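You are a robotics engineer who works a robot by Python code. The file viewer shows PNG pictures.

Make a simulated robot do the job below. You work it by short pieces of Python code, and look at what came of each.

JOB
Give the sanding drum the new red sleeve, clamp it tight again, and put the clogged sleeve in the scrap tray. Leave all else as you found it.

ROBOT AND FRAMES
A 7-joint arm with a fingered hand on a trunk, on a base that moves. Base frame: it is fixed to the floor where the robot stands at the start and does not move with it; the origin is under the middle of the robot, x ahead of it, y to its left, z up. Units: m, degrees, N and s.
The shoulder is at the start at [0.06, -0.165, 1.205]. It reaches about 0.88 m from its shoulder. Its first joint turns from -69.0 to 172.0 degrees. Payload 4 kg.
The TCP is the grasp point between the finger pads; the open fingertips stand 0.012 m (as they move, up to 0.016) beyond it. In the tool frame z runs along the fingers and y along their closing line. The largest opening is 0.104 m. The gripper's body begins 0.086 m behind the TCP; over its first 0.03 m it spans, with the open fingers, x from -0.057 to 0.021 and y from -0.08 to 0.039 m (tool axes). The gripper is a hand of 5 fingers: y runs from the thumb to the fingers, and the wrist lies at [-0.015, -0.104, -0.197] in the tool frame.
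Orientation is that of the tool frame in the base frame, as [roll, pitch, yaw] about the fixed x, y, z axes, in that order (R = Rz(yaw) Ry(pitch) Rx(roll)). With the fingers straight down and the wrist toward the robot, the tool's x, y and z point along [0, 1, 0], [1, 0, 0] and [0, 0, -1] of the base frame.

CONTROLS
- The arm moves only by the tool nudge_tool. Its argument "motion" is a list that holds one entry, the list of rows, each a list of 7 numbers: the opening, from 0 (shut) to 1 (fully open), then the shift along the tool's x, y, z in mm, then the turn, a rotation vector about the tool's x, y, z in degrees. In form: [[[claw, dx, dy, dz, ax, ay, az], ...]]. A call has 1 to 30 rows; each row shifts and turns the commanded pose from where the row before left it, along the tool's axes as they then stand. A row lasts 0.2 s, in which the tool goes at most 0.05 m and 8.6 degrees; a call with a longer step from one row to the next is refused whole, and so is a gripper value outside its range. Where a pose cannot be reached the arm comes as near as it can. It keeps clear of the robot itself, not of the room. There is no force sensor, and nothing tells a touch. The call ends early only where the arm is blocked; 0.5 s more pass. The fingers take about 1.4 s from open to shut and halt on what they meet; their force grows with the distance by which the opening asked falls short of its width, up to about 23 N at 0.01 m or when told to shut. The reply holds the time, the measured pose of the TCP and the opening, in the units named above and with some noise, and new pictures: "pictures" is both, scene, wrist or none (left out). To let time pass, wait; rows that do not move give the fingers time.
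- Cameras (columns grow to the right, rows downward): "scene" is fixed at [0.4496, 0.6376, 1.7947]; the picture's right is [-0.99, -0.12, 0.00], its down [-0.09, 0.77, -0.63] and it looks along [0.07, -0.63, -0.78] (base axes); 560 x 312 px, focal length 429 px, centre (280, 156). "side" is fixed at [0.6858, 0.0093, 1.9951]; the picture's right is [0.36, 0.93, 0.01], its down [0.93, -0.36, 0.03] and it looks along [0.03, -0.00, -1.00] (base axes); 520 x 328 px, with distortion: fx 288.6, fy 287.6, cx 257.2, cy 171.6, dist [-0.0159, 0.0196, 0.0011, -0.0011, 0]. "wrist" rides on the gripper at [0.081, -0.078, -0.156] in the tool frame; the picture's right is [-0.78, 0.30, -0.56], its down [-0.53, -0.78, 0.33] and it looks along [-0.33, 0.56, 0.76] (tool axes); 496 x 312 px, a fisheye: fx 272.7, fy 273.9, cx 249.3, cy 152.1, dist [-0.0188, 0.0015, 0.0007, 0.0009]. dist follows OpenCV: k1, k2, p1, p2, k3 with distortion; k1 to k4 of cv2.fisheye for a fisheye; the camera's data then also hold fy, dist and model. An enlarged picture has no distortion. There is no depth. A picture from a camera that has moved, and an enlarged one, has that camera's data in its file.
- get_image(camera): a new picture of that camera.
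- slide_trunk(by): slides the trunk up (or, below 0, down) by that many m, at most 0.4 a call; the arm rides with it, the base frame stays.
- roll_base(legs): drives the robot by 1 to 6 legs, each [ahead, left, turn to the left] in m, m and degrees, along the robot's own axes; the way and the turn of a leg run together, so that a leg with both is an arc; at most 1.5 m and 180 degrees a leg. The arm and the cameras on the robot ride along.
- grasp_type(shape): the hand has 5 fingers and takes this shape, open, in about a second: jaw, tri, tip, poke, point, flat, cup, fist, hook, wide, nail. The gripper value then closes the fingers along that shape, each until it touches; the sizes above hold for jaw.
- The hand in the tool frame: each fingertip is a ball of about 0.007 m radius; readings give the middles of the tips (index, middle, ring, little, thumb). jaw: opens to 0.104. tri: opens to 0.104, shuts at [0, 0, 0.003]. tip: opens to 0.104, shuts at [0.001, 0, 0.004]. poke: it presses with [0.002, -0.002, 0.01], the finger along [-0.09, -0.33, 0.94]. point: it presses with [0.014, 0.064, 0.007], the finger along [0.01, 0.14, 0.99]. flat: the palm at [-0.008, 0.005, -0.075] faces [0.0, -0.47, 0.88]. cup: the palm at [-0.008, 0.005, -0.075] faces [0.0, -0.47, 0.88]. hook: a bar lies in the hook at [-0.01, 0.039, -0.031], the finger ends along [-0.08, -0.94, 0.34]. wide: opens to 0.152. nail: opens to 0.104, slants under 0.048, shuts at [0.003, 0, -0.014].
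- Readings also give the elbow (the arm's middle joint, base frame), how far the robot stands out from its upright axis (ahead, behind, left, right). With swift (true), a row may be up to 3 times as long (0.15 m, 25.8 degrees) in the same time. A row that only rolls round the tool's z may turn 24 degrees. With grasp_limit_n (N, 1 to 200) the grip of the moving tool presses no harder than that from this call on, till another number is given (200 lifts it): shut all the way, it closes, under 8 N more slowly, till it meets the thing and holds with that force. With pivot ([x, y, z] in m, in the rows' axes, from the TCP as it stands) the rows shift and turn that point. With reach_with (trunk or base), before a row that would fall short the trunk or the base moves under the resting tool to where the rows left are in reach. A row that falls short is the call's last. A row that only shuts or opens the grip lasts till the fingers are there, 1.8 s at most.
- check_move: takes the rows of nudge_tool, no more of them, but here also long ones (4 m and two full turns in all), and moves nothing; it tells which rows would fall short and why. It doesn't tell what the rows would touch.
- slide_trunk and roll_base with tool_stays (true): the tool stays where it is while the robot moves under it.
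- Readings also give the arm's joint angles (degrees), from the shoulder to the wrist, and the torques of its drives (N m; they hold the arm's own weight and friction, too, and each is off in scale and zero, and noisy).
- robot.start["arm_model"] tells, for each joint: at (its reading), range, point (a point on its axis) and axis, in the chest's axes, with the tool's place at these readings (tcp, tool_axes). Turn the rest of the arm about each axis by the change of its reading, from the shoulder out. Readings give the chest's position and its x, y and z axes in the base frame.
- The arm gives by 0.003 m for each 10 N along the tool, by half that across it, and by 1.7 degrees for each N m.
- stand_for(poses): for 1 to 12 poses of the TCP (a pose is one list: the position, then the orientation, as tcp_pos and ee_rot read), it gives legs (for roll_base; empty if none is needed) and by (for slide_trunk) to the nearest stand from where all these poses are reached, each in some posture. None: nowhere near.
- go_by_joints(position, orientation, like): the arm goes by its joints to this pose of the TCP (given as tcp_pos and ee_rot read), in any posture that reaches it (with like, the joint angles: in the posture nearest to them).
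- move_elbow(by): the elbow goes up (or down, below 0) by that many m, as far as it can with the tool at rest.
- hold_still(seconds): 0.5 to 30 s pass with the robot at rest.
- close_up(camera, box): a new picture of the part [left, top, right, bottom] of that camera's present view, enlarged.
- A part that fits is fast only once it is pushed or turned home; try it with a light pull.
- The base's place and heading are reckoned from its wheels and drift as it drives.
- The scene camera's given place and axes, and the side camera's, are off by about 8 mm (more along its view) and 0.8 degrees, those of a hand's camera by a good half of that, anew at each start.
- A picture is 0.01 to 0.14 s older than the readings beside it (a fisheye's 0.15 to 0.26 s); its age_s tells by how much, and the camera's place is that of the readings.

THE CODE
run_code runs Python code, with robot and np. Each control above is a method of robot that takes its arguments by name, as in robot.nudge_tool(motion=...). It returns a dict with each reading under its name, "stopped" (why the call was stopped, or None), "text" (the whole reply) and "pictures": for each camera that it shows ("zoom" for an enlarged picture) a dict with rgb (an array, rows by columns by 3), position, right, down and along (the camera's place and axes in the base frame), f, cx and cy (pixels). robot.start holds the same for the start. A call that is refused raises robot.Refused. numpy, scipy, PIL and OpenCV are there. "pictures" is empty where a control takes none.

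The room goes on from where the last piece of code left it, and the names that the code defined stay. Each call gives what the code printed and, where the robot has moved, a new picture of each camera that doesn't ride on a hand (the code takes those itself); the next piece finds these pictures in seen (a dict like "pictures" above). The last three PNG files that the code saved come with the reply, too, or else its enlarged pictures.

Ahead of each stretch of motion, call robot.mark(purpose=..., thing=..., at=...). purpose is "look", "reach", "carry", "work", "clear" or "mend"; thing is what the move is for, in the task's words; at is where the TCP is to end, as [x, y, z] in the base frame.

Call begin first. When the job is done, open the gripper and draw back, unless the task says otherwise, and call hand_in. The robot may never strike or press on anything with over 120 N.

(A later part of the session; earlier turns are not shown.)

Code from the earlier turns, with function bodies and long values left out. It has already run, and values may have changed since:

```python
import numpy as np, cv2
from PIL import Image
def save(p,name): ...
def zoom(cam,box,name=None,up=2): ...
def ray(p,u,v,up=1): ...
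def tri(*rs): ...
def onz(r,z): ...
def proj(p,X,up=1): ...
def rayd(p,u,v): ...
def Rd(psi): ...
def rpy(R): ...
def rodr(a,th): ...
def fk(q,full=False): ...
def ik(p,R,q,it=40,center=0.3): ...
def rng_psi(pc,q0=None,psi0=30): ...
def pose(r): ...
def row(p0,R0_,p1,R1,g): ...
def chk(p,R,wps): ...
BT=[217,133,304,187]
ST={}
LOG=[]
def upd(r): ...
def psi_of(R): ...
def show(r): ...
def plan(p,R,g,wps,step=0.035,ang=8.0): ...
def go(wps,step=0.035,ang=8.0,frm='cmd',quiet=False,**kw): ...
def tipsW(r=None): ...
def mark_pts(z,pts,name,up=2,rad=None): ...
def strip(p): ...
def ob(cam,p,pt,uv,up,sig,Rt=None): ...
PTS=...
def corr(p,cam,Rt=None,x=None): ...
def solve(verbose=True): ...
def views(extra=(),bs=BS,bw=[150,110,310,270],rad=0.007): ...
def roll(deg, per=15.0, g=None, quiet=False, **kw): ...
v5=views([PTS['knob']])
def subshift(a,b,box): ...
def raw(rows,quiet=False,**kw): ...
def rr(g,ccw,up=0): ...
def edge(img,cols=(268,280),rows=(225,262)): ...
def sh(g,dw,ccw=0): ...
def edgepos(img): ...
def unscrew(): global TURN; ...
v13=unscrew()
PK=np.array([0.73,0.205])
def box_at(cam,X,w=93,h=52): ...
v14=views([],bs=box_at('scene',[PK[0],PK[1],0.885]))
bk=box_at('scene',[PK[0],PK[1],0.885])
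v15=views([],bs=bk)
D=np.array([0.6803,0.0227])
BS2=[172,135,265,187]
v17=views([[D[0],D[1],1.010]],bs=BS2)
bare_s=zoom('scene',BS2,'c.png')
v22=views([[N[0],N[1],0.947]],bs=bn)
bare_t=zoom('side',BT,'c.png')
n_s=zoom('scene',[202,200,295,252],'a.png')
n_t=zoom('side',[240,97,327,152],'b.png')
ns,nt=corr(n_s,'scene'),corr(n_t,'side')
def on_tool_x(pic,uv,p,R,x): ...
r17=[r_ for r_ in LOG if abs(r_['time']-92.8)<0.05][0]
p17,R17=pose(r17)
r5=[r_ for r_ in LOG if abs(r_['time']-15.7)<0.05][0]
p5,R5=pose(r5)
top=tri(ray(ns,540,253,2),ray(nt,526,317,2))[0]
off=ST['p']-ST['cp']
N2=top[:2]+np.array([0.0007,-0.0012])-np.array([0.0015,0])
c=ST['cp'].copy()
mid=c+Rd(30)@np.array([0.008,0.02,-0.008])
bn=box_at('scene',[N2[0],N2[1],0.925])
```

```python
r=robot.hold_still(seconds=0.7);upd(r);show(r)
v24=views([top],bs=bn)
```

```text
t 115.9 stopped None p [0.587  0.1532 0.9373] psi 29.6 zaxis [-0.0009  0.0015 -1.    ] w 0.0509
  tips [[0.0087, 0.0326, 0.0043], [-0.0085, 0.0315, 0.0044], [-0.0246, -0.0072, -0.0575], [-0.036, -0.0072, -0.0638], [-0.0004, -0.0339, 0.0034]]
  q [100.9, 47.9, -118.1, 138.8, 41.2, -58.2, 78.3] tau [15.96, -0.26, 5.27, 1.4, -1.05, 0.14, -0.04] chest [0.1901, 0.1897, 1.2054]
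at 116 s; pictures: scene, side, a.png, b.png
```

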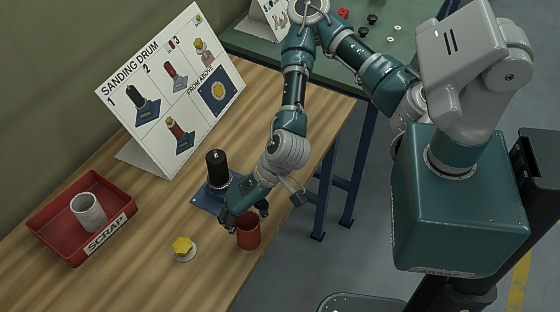

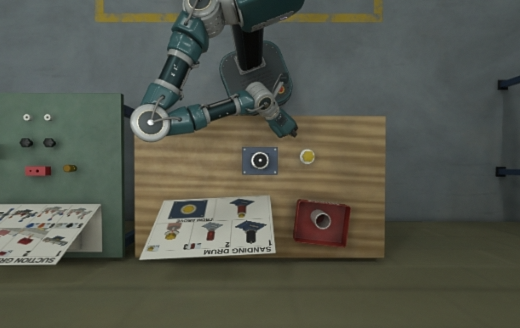

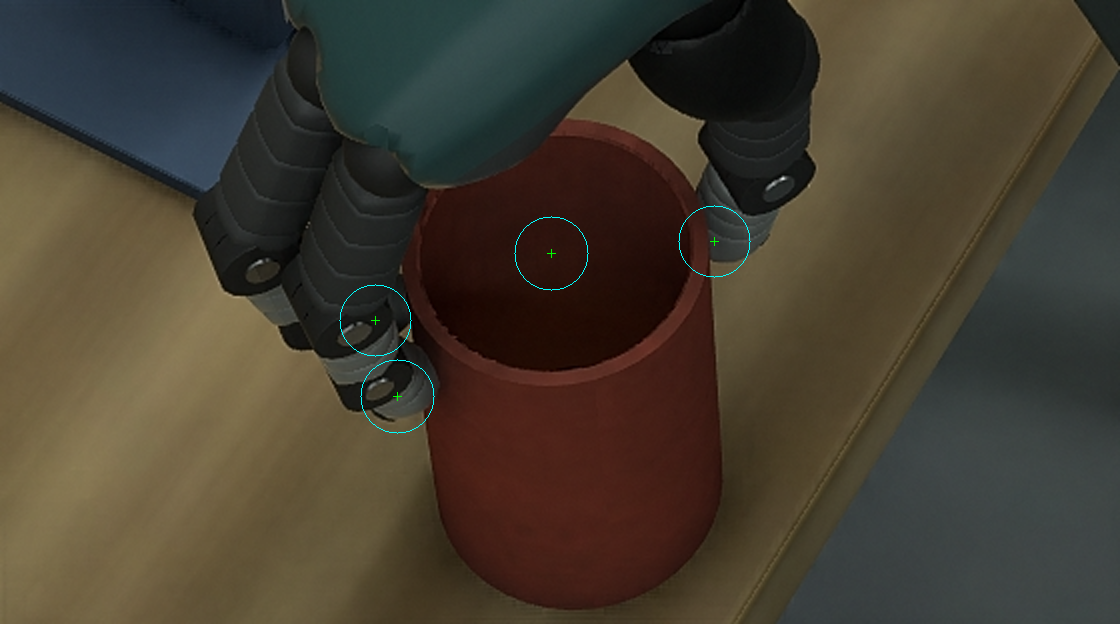

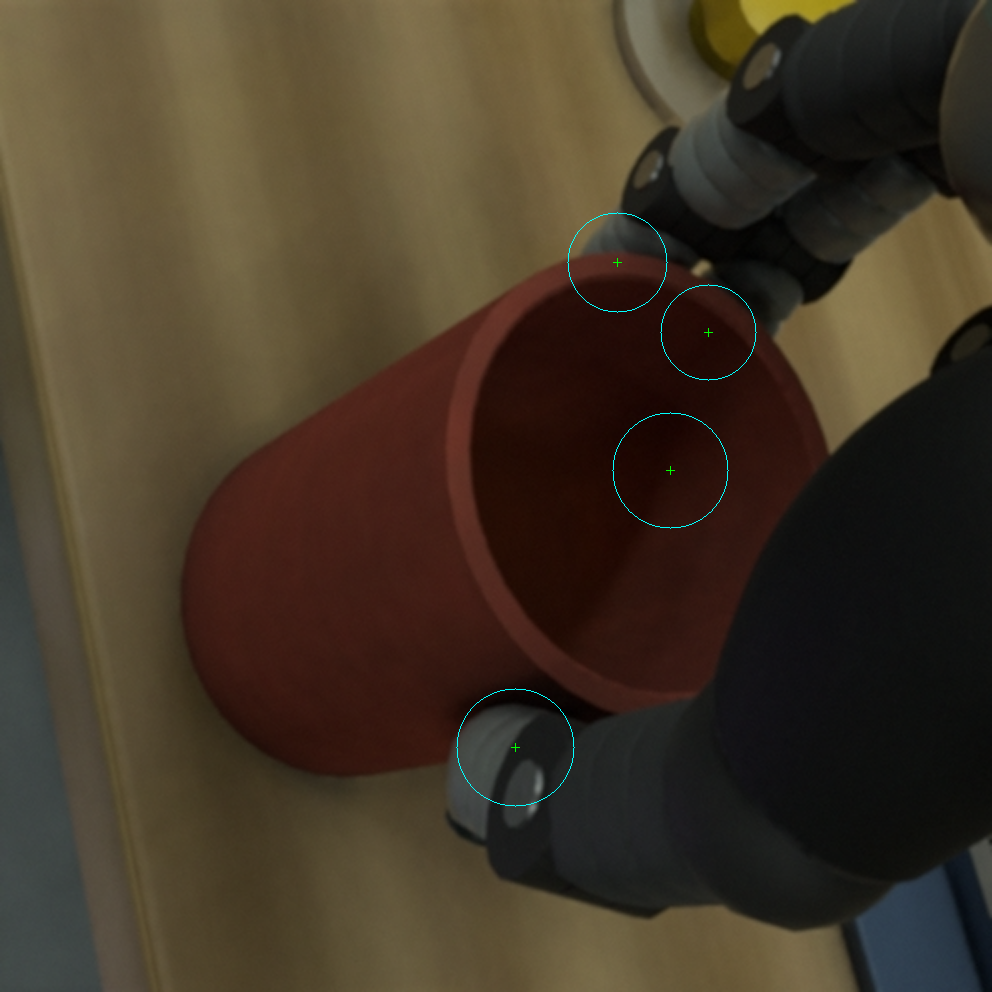

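```python
robot.mark(purpose='carry',thing='new red sleeve',at=[D[0],D[1],0.999])
c=ST['cp'].copy()
r=go([(c,Rd(30),0),(c+[0,0,0.001],Rd(30),0),(c+[0,0,0.016],Rd(30),0,0.008),([0.60,0.14,1.04],Rd(30),0,0.025),([0.625,0.10,1.115],Rd(30),0,0.025),([0.66,0.048,1.125],Rd(30),0,0.022),([D[0],D[1],1.122],Rd(30),0,0.012),([D[0],D[1],1.108],Rd(30),0,0.007),([D[0],D[1],1.108],Rd(30),0)])
BS3=[168,115,261,167]
v25=views([],bs=BS3,bw=[130,110,310,290])
```

```text
t 120.3 stopped None p [0.6821 0.0247 1.1059] psi 29.6 zaxis [-0.0009  0.0015 -1.    ] w 0.0486
  tips [[0.009, 0.0318, 0.0039], [-0.0089, 0.0294, 0.0039], [-0.0252, -0.0054, -0.0647], [-0.0367, -0.0061, -0.0705], [-0.0004, -0.0339, 0.0034]]
  q [123.5, 65.8, -110.2, 119.1, 91.4, -59.0, 25.8] tau [15.54, -2.76, 6.38, -2.25, -0.55, 0.57, -0.04] chest [0.1903, 0.1893, 1.203]
  err mm [ 1.8  2.  -2.1] deg [ 0.0868  0.0497 -0.4   ] rows 21
at 120 s; pictures: scene, side, a.png, b.png
```

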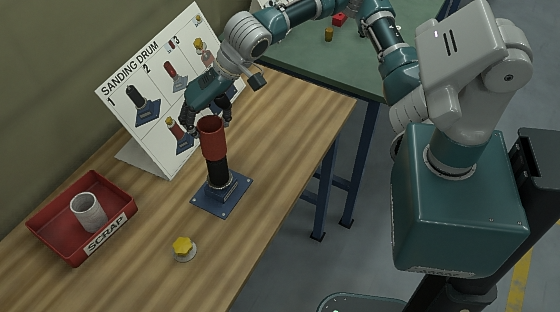

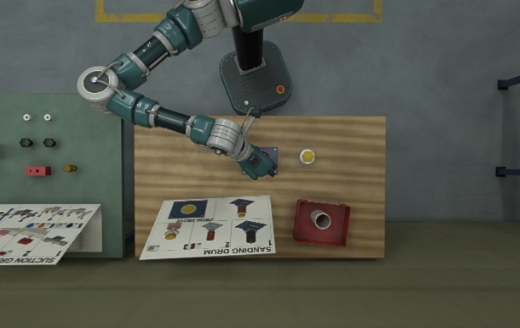

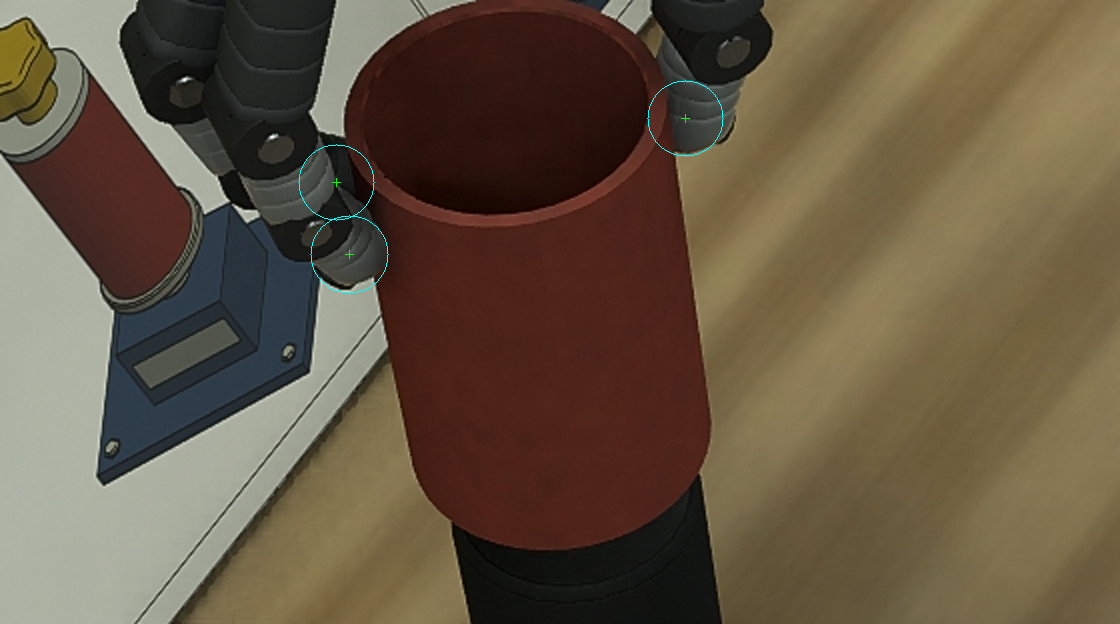

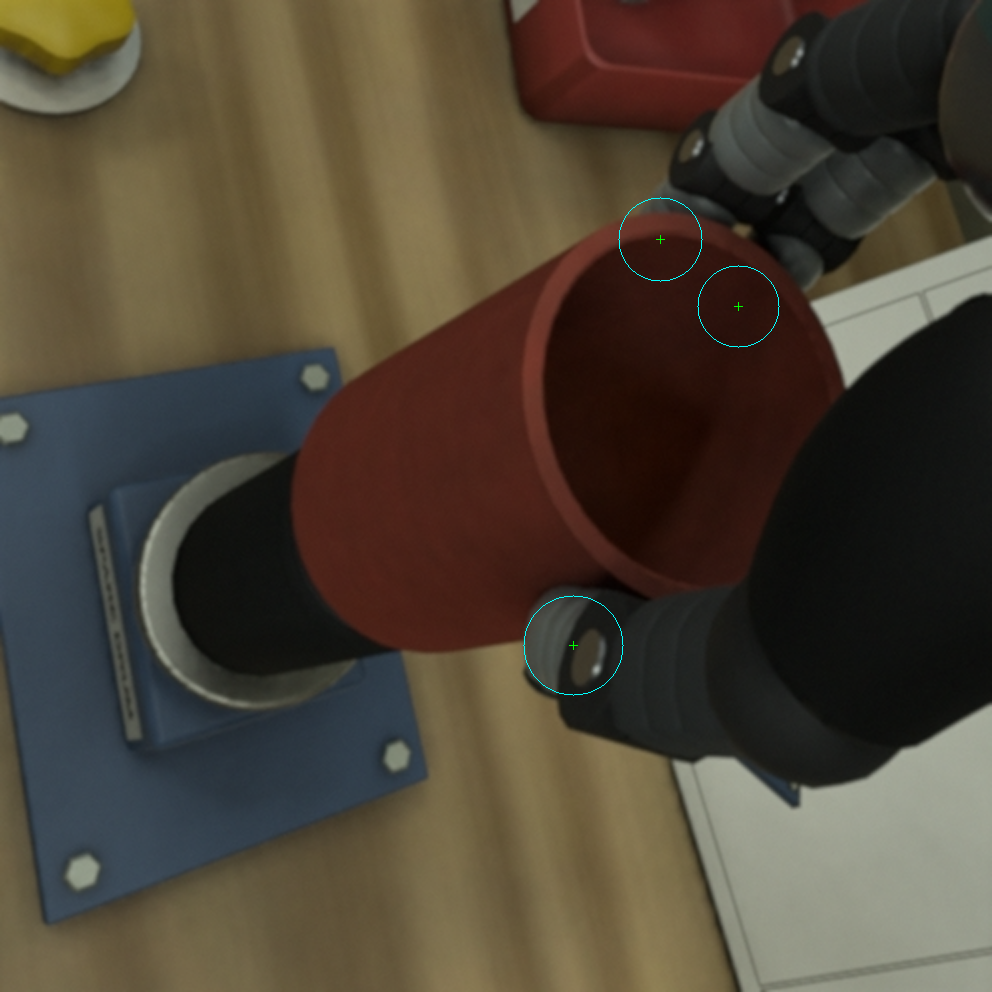

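```python
def edge_pts(img,a,b,n=25,hw=7,up=2):
    # strongest colour step across the segment a-b (given in 'up' coordinates); returns points in 'up' coordinates
    from scipy.ndimage import map_coordinates,gaussian_filter
    im=np.dstack([gaussian_filter(img[...,k].astype(float),0.7) for k in range(3)])
    a=(np.array(a,float)+.5)/up-.5;b=(np.array(b,float)+.5)/up-.5
    t=(b-a)/np.linalg.norm(b-a);nn=np.array([-t[1],t[0]]);s=np.arange(-hw/up,hw/up+.01,0.1);out=[]
    for f in np.linspace(0,1,n):
        P=a+(b-a)*f+s[:,None]*nn
        v=np.stack([map_coordinates(im[...,k],[P[:,1],P[:,0]],order=3,prefilter=True) for k in range(3)],1)
        g=np.linalg.norm(np.gradient(v,axis=0),axis=1);out.append((P[np.argmax(g)]+.5)*up-.5)
    return np.array(out)
def plane(pic,pts):
    Dm=np.array([ray(pic,*u,2)[1] for u in pts])
    for _ in range(3):
        n=np.linalg.svd(Dm)[2][-1];e=np.abs(Dm@n);Dm=Dm[e<=max(2.5*np.median(e),1e-5)]
    return n
def axis_plane(pic,L,Rr,img=None):
    img=pic['rgb'] if img is None else img
    n1=plane(pic,edge_pts(img,*L));n2=plane(pic,edge_pts(img,*Rr))
    if n1@n2<0:n2=-n2
    n=n1+n2;n/=np.linalg.norm(n)
    k=np.argmax(np.abs(n[:2]));n=n*np.sign(n[k])
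    return n,np.degrees(np.arccos(abs(n1@n2)))
def offs(pic,n,zs_,c=PTS['knob'][:2]): return [round(float(n@(np.array([c[0],c[1],z])-pic['position']))*-1000,2) for z in zs_]
sc=corr(v25[0],'scene');wc=corr(v25[1],'wrist',v25[3])
n,a=axis_plane(sc,((379,300),(410,455)),((678,175),(708,405)));print('scene sleeve',n,a,offs(sc,n,[1.03,1.07,1.12]))
bs_=corr(bare_s,'scene')
n,a=axis_plane(bs_,((406,290),(453,535)),((655,250),(688,495)));print('scene drum',n,a,offs(bs_,n,[0.93,1.0]))
n,a=axis_plane(wc,((345,389),(560,258)),((455,651),(520,641)));print('wrist sleeve',n,a,offs(wc,n,[1.03,1.07,1.12]))
n,a=axis_plane(wc,((215,502),(290,456)),((280,674),(380,654)));print('wrist drum',n,a,offs(wc,n,[0.93,0.97,1.0]))
```

```text
scene sleeve [0.9364 0.3509 0.0012] 4.987549901708414 [0.95, 0.9, 0.84]
scene drum [ 0.9353  0.3537 -0.0021] 4.32190654938956 [0.17, 0.32]
wrist sleeve [0.2549 0.9669 0.0141] 28.800854514403337 [3.23, 2.66, 1.96]
wrist drum [0.2488 0.9686 0.0013] 24.90207148155611 [1.05, 1.0, 0.96]
at 120 s; pictures: none, as the robot has not moved
```

```python
D2=D+np.array([0.0002,-0.002])
r=go([([D2[0],D2[1],1.092],Rd(30),0,0.008),([D2[0],D2[1],1.072],Rd(30),0,0.004),([D2[0],D2[1],1.072],Rd(30),0)])
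v26=views([],bs=[168,124,261,176],bw=[130,110,310,290])
```

```text
t 122.2 stopped None p [0.6813 0.0208 1.0716] psi 29.6 zaxis [-0.0009  0.0015 -1.    ] w 0.0486
  tips [[0.009, 0.0318, 0.0039], [-0.0089, 0.0294, 0.0039], [-0.0252, -0.0054, -0.0647], [-0.0367, -0.0061, -0.0705], [-0.0004, -0.0339, 0.0034]]
  q [120.3, 67.2, -113.0, 121.0, 86.3, -54.8, 27.2] tau [15.04, -2.46, 6.42, -1.31, -0.43, 0.51, -0.09] chest [0.1888, 0.1884, 1.2049]
  err mm [ 0.8  0.1 -0.4] deg [ 0.0868  0.0497 -0.4   ] rows 9
at 122 s; pictures: scene, side, a.png, b.png
```

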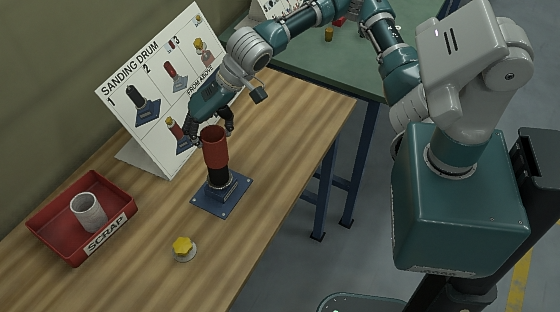

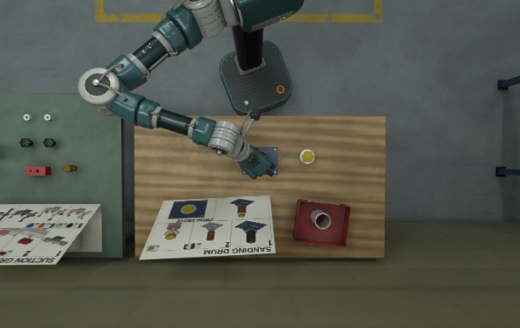

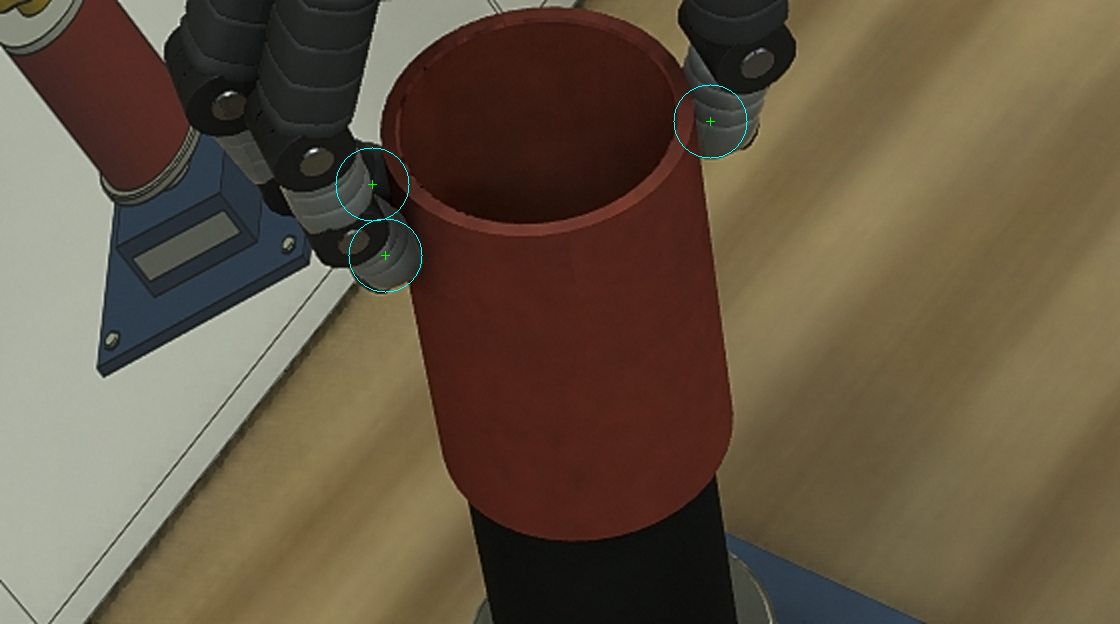

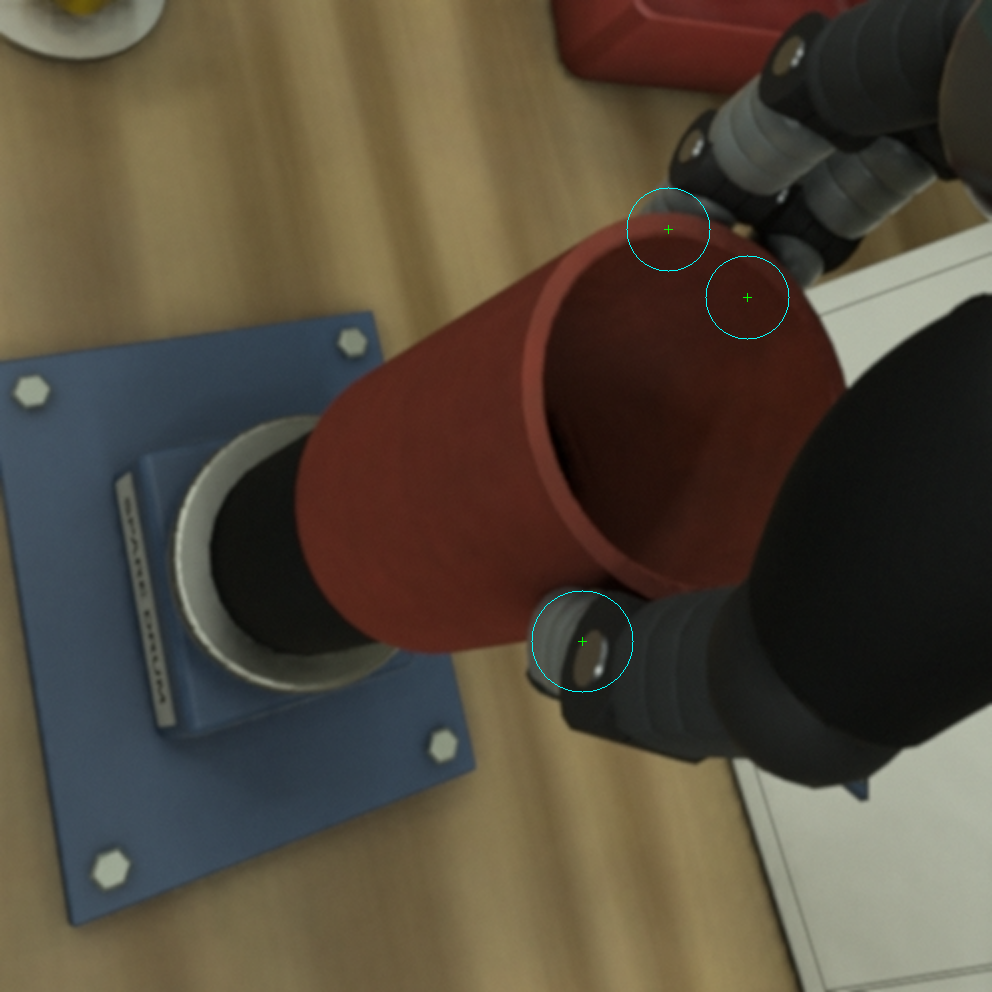

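```python
D3=D+np.array([0.0,-0.0008])
r=go([([D3[0],D3[1],1.008],Rd(30),0,0.008),([D3[0],D3[1],0.998],Rd(30),0,0.0034),([D3[0],D3[1],0.998],Rd(30),0)])
v27=views([],bs=BS2,bw=[130,110,310,290])
def col(img,c,r0,r1): return cv2.cvtColor(img[r0:r1,c-3:c+3],cv2.COLOR_RGB2GRAY).mean(1).round().astype(int).tolist()
print(col(v17[0]['rgb'],265,165,185));print(col(v27[0]['rgb'],265,165,185))
```

```text
t 124.9 stopped None p [0.6819 0.0223 0.9979] psi 29.7 zaxis [-0.0009  0.0015 -1.    ] w 0.0489
  tips [[0.0079, 0.0325, 0.0047], [-0.0079, 0.0307, 0.0041], [-0.0252, -0.0054, -0.0647], [-0.0367, -0.0061, -0.0705], [-0.0004, -0.0339, 0.0034]]
  q [111.5, 67.1, -117.1, 122.0, 74.0, -46.7, 32.4] tau [12.7, -1.69, 5.1, -0.24, -0.31, 0.31, -0.11] chest [0.1899, 0.1893, 1.2084]
  err mm [ 1.6  0.4 -0.1] deg [ 0.0867  0.0498 -0.3   ] rows 13
[25, 25, 25, 24, 24, 24, 18, 75, 149, 133, 132, 133, 136, 121, 94, 97, 96, 95, 100, 102]
[25, 25, 24, 24, 24, 23, 19, 61, 70, 68, 67, 68, 72, 46, 44, 45, 44, 45, 44, 44]
at 125 s; pictures: scene, side, a.png, b.png
```

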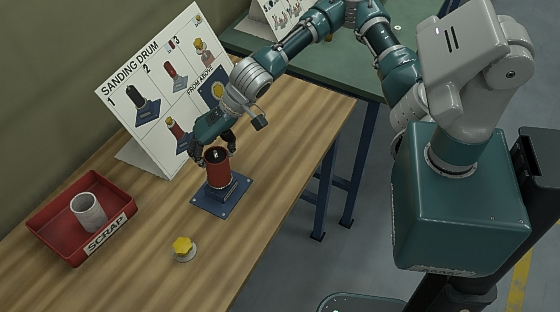

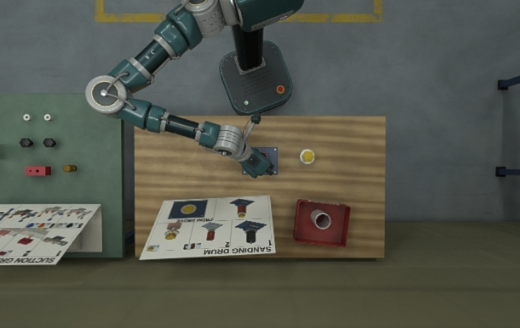

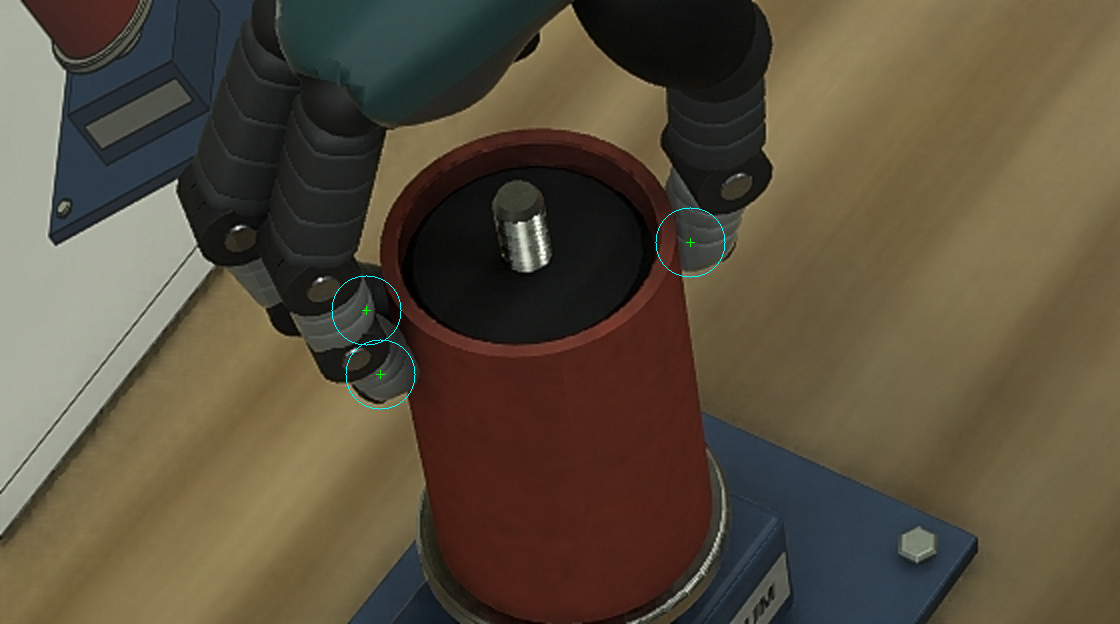

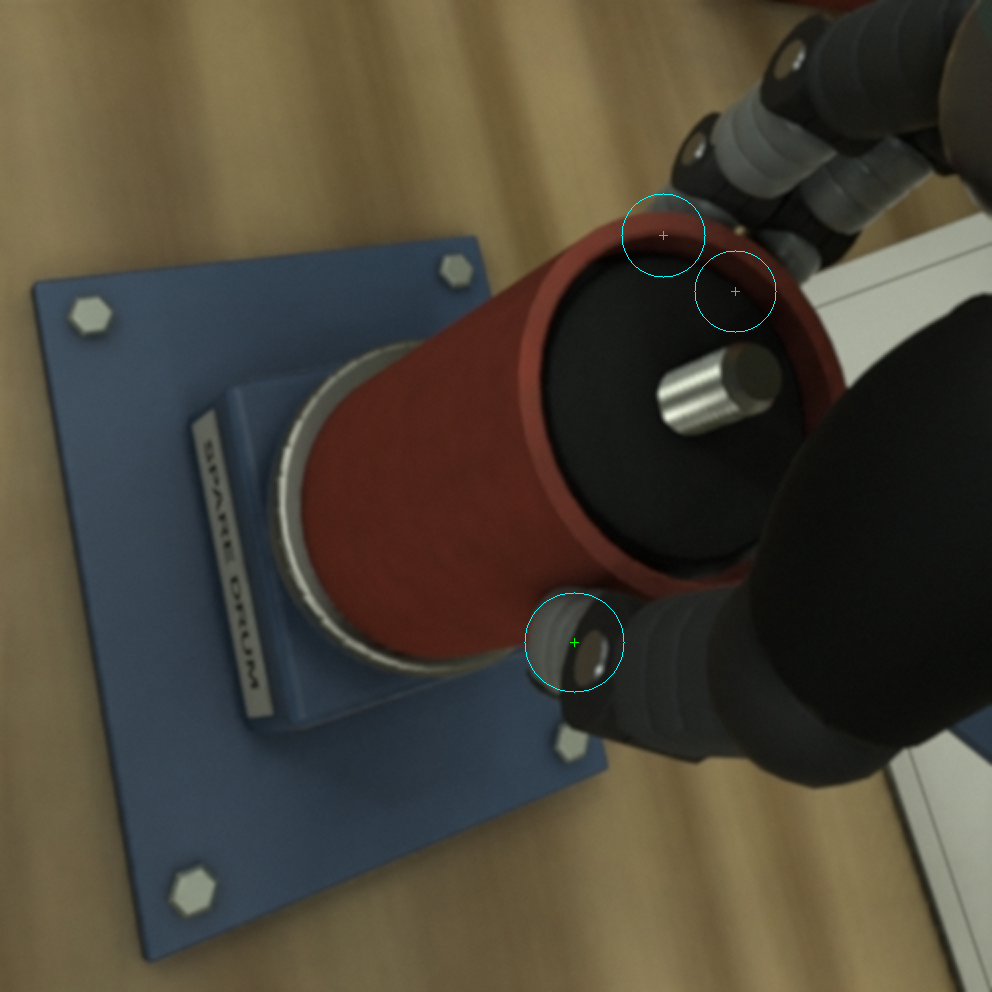

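```python
r=go([([D3[0],D3[1],0.997],Rd(30),0)],quiet=True)
robot.mark(purpose='clear',thing='new red sleeve',at=[D3[0],D3[1],1.055])
r=raw([rr(0.76,0)],quiet=True,grasp_limit_n=200)
r=go([([D3[0],D3[1],1.052],Rd(30),0.78,0.018)],quiet=True)
robot.mark(purpose='reach',thing='clamp knob of the sanding drum',at=[PK[0],PK[1],0.887])
r=go([([0.692,0.07,1.062],Rd(32),0.76,0.028),([0.718,0.16,1.03],Rd(36),0.72,0.03),([PK[0],PK[1],0.96],Rd(38.6),0.7,0.028),([PK[0],PK[1],0.92],Rd(38.6),0.68,0.016),([PK[0],PK[1],0.8875],Rd(38.6),0.65,0.011),([PK[0],PK[1],0.8875],Rd(38.6),0.65)])
v28=views([],bs=bk)
```

```text
t 131.9 stopped None p [0.733  0.2047 0.887 ] psi 38.0 zaxis [-0.0003 -0.0024 -1.    ] w 0.0687
  tips [[0.0082, 0.0411, 0.0044], [-0.0088, 0.0419, 0.0042], [-0.025, -0.0065, -0.0562], [-0.0358, -0.0084, -0.0611], [-0.0003, -0.0417, 0.0034]]
  q [94.6, 32.5, -116.2, 104.3, 55.6, -38.6, 53.9] tau [22.07, 0.67, 6.71, 0.05, -0.66, 0.39, -0.05] chest [0.1907, 0.189, 1.2017]
  err mm [ 3.  -0.3 -0.5] deg [-0.1405  0.0165 -0.6001] rows 17
at 132 s; pictures: scene, side, a.png, b.png
```

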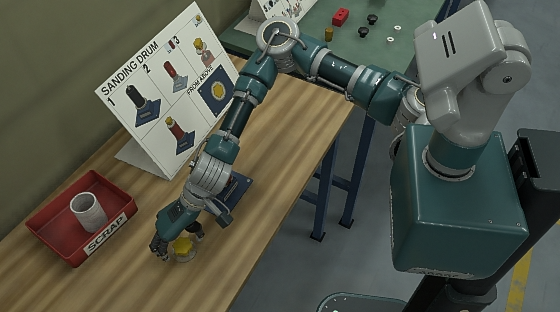

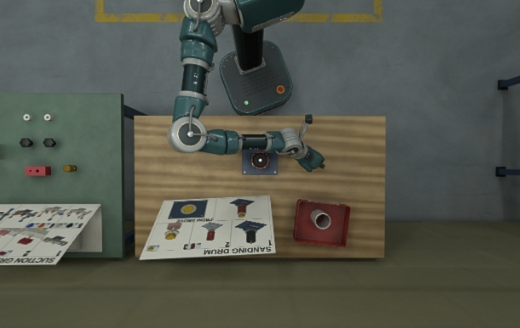

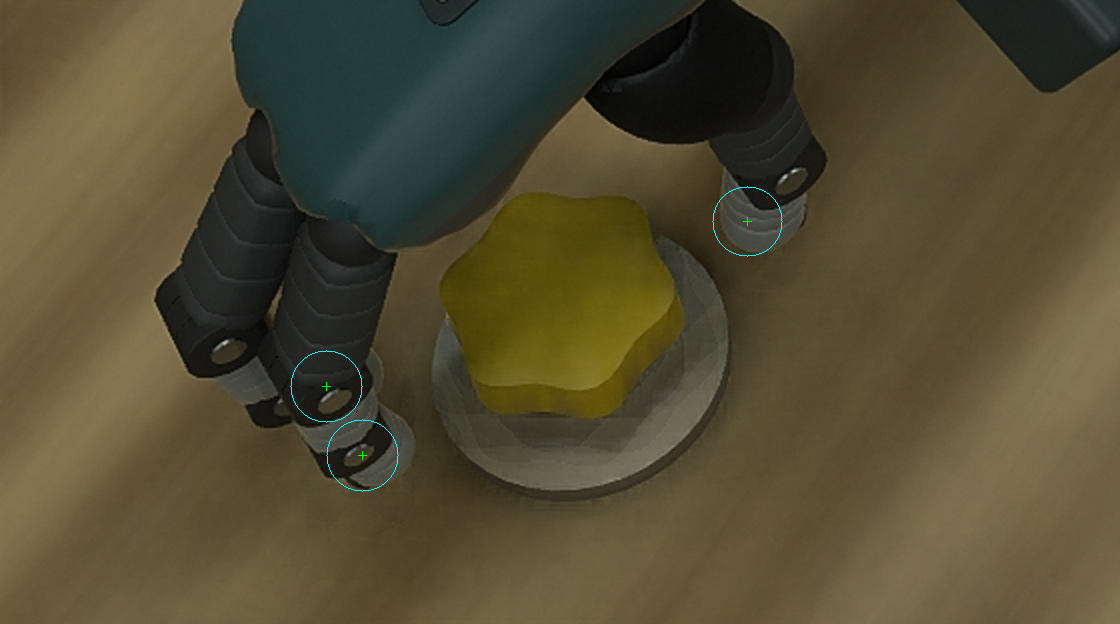

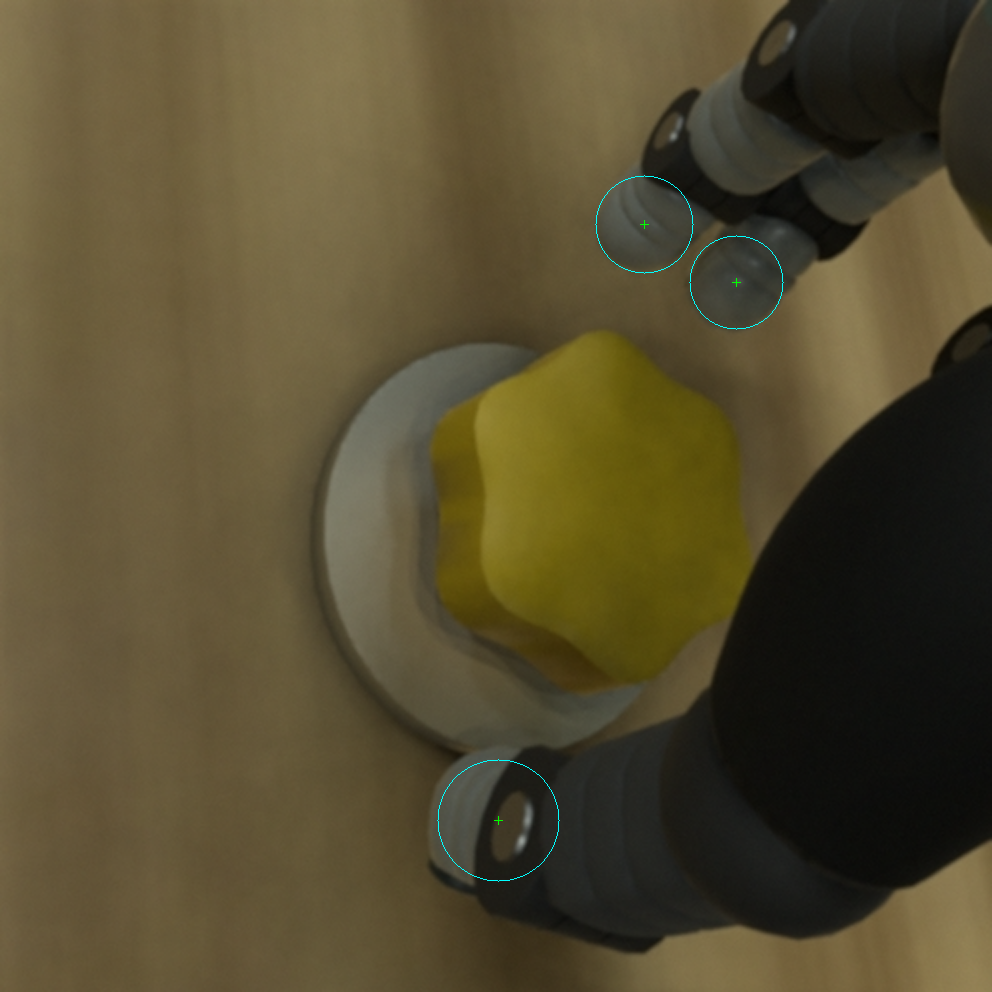

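```python
r=raw([rr(0.55,0,-1.0),rr(0,0),rr(0,0),rr(0,0)])
v29=views([],bs=bk)
print('compare',v14[1]['rgb'].shape)
Image.fromarray(cv2.resize(np.hstack([v15[1]['rgb'],v29[1]['rgb'],v13[1]['rgb']]),None,fx=1,fy=1)).save('c.png')
```

```text
t 134.2 stopped None p [0.7329 0.2047 0.8866] psi 38.1 zaxis [ 0.0008 -0.0038 -1.    ] w 0.0359
  tips [[0.0087, 0.0233, 0.0035], [-0.0086, 0.0235, 0.0031], [-0.024, -0.0064, -0.0608], [-0.0366, -0.0084, -0.0666], [-0.0001, -0.0263, 0.0036]]
  q [94.6, 32.5, -116.2, 104.3, 55.5, -38.6, 54.0] tau [21.93, 0.29, 6.62, -0.07, -0.62, 0.38, -0.07] chest [0.1907, 0.1891, 1.2017]
  err mm [ 2.9 -0.3  0.1] deg [-0.2189 -0.0457 -0.5002]
compare (496, 496, 3)
at 134 s; pictures: scene, side, a.png, b.png, c.png
```

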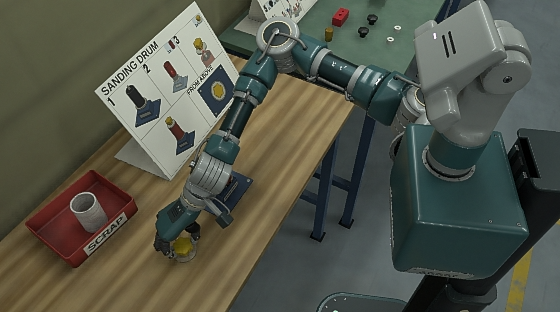

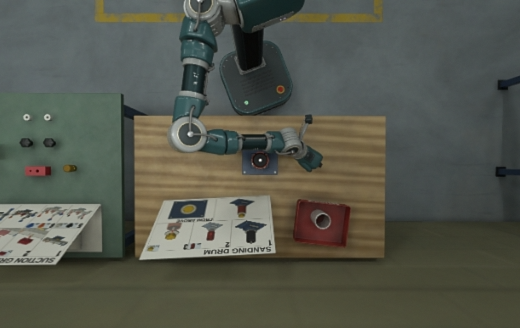

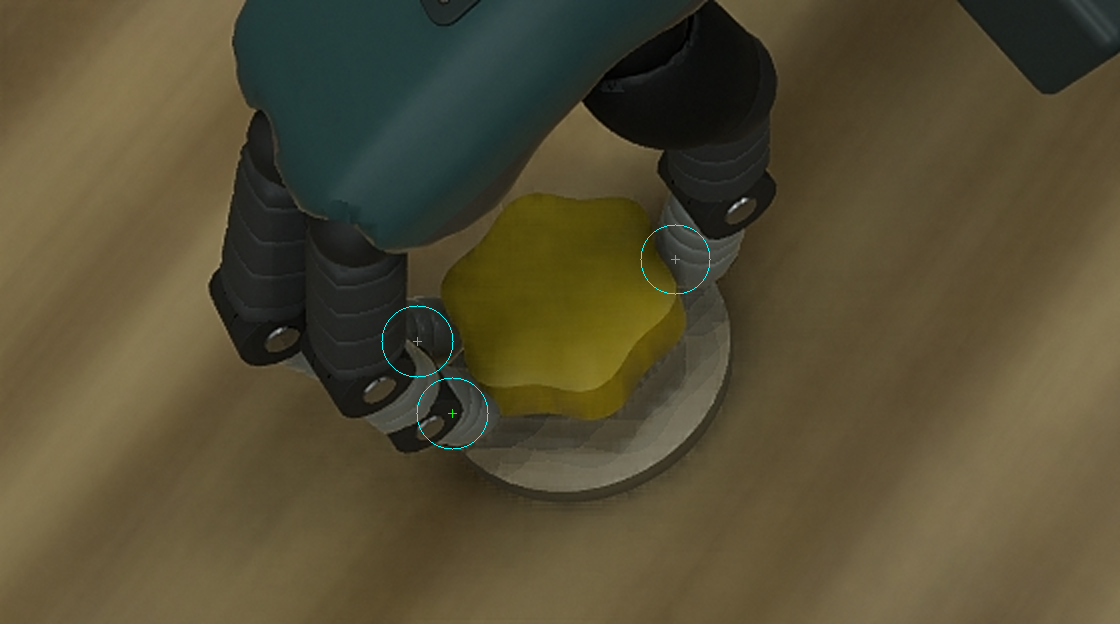

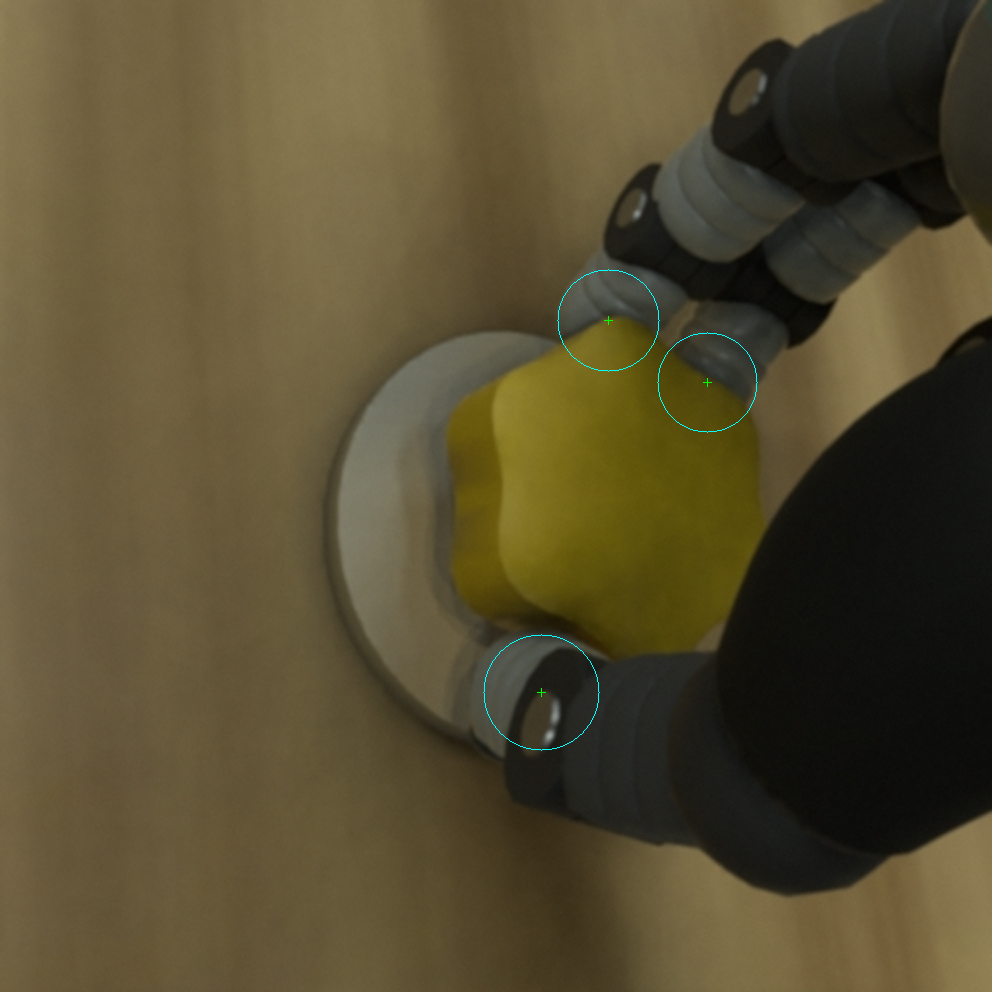

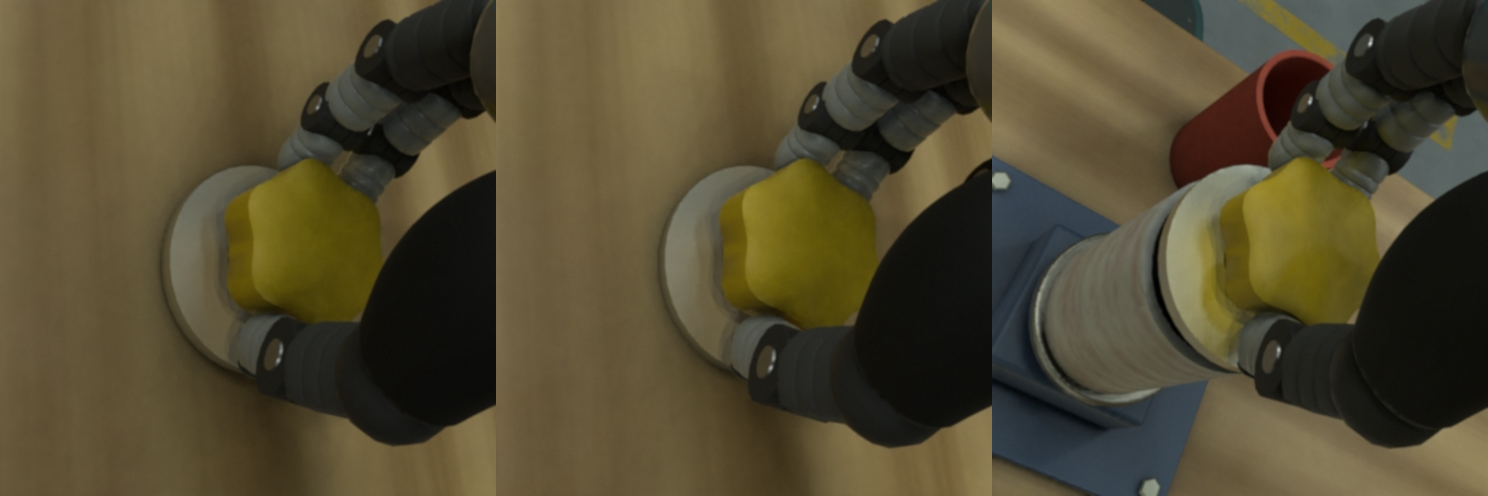

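```python
robot.mark(purpose='carry',thing='clamp knob of the sanding drum',at=[D[0],D[1],1.046])
r=go([([PK[0],PK[1],0.888],Rd(38.6),0),([PK[0],PK[1],0.90],Rd(38.6),0),([PK[0],PK[1],0.93],Rd(46.6),0),([0.72,0.16,1.03],Rd(86.6),0),([0.695,0.08,1.088],Rd(126.6),0),([D[0],D[1]+0.006,1.088],Rd(158.6),0),([D[0],D[1],1.08],Rd(158.6),0),([D[0],D[1],1.062],Rd(158.6),0,0.009),([D[0],D[1],1.062],Rd(158.6),0),([D[0],D[1],1.062],Rd(158.6),0)])
v30=views([])
```

```text
t 138.7 stopped None p [0.6812 0.0215 1.0609] psi 158.3 zaxis [ 0.0003 -0.0039 -1.    ] w 0.0326
  tips [[0.0087, 0.0233, 0.0035], [-0.009, 0.0234, 0.0039], [-0.0242, -0.0052, -0.0655], [-0.0372, -0.0059, -0.0698], [0.0006, -0.0271, 0.0027]]
  q [98.3, 40.8, -93.5, 78.7, 129.0, -110.4, -113.2] tau [23.52, 0.04, 6.3, -0.44, 0.8, -0.2, -0.04] chest [0.1901, 0.1897, 1.2052]
  err mm [ 0.9 -1.2 -1.1] deg [-0.2228 -0.0195 -0.2998] rows 22
at 139 s; pictures: scene, side, a.png, b.png
```

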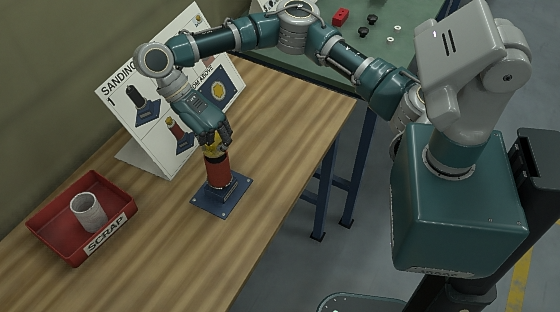

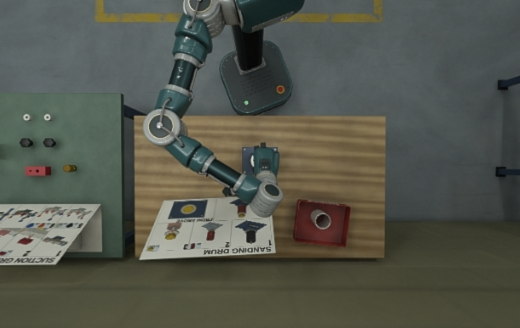

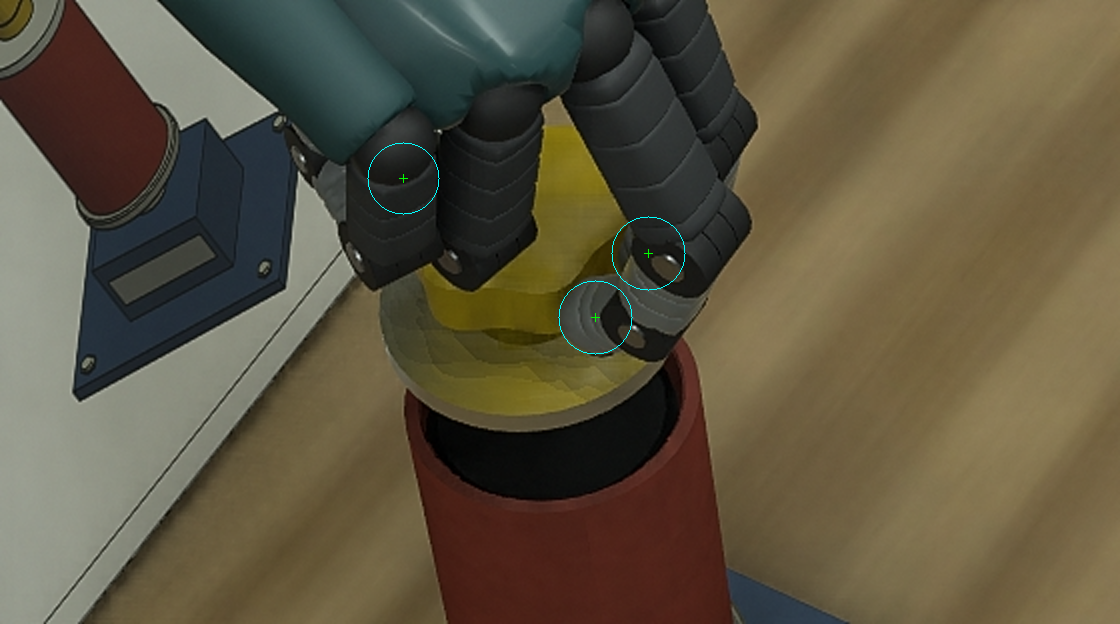

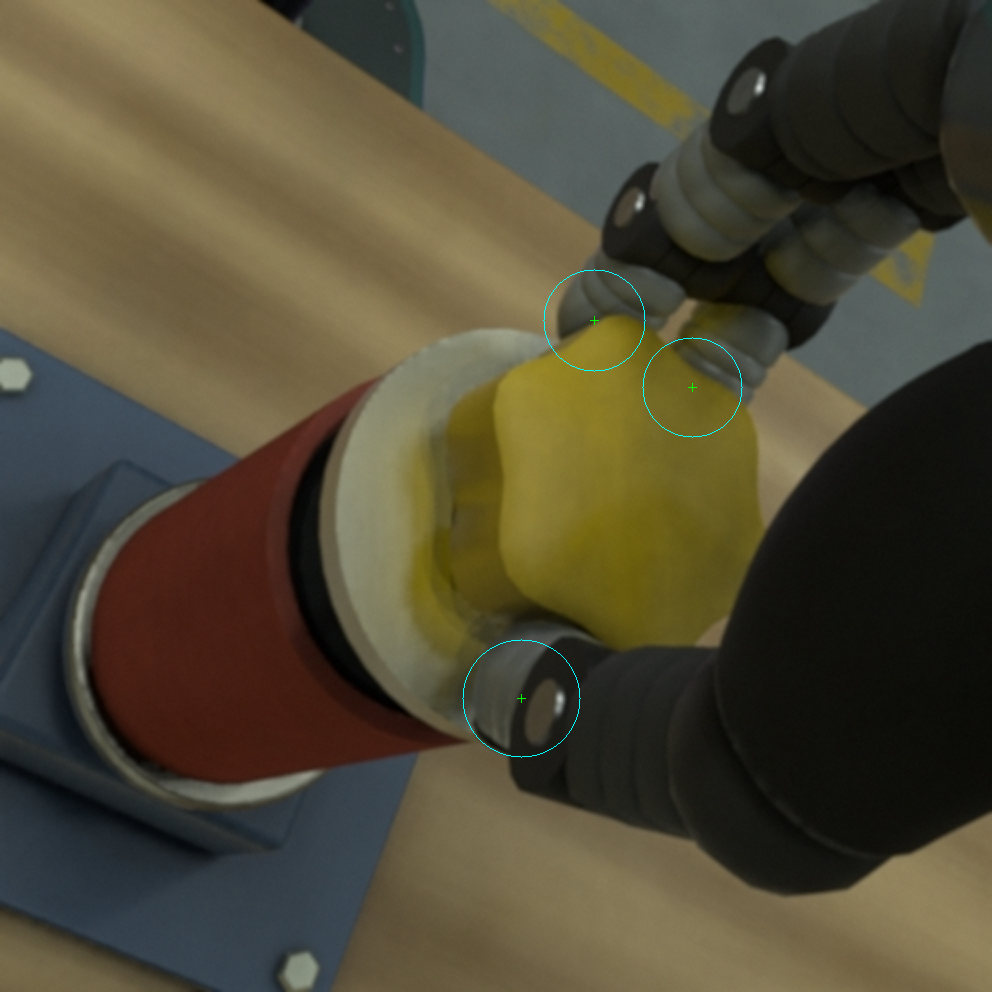

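```python
from scipy.ndimage import map_coordinates,gaussian_filter
t30=zoom('side',BT,'c.png')
def circ_pts(pic,c,r,angs,hw=4):
    im=np.dstack([gaussian_filter(pic['rgb'][...,k].astype(float),0.7) for k in range(3)])
    out=[];s=np.arange(-hw,hw+.01,0.1)
    for a in np.radians(angs):
        X=np.array(c)+r*np.array([np.cos(a),np.sin(a),0]);X2=np.array(c)+r*np.array([np.cos(a+.01),np.sin(a+.01),0])
        u=proj(pic,X);t=proj(pic,X2)-u;t/=np.linalg.norm(t);nn=np.array([-t[1],t[0]])
        P=u+s[:,None]*nn
        v=np.stack([map_coordinates(im[...,k],[P[:,1],P[:,0]],order=1) for k in range(3)],1)
        g=gaussian_filter(np.linalg.norm(np.gradient(v,axis=0),axis=1),3);out.append(P[np.argmax(g)])
    return np.array(out)
def draw_c(pic,circs,name,pts=None,up=2):
    im=cv2.resize(pic['rgb'],None,fx=up,fy=up,interpolation=cv2.INTER_CUBIC).copy()
    for c,r in circs:
        for a in np.radians(np.arange(0,360,6)):
            u=proj(pic,np.array(c)+r*np.array([np.cos(a),np.sin(a),0]),up);cv2.circle(im,(int(round(u[0])),int(round(u[1]))),1,(0,255,0),-1)
    Image.fromarray(im).save(name)
A=PTS['wash'].copy();print(A)
sc=corr(v30[0],'scene');wc=corr(v30[1],'wrist',v30[3]);tc=corr(t30,'side')
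# wrist: shift the camera so that the seated sleeve's outline lies on the drum's axis
n,a=axis_plane(wc,((215,475),(370,385)),((260,779),(450,746)));print('wrist sleeve',n,offs(wc,n,[0.93,1.0,1.04]))
h=0.0225
for pic,name in((sc,'a.png'),(wc,'b.png'),(tc,'c.png')):
    draw_c(pic,[(A+[0,0,h],0.0290),(A+[0,0,-0.0045],0.0287)],name)
```

```text
[0.6796 0.0245 1.0164]
wrist sleeve [0.9044 0.4266 0.0032] [-0.73, -0.95, -1.08]
at 139 s; pictures: a.png, b.png, c.png
```

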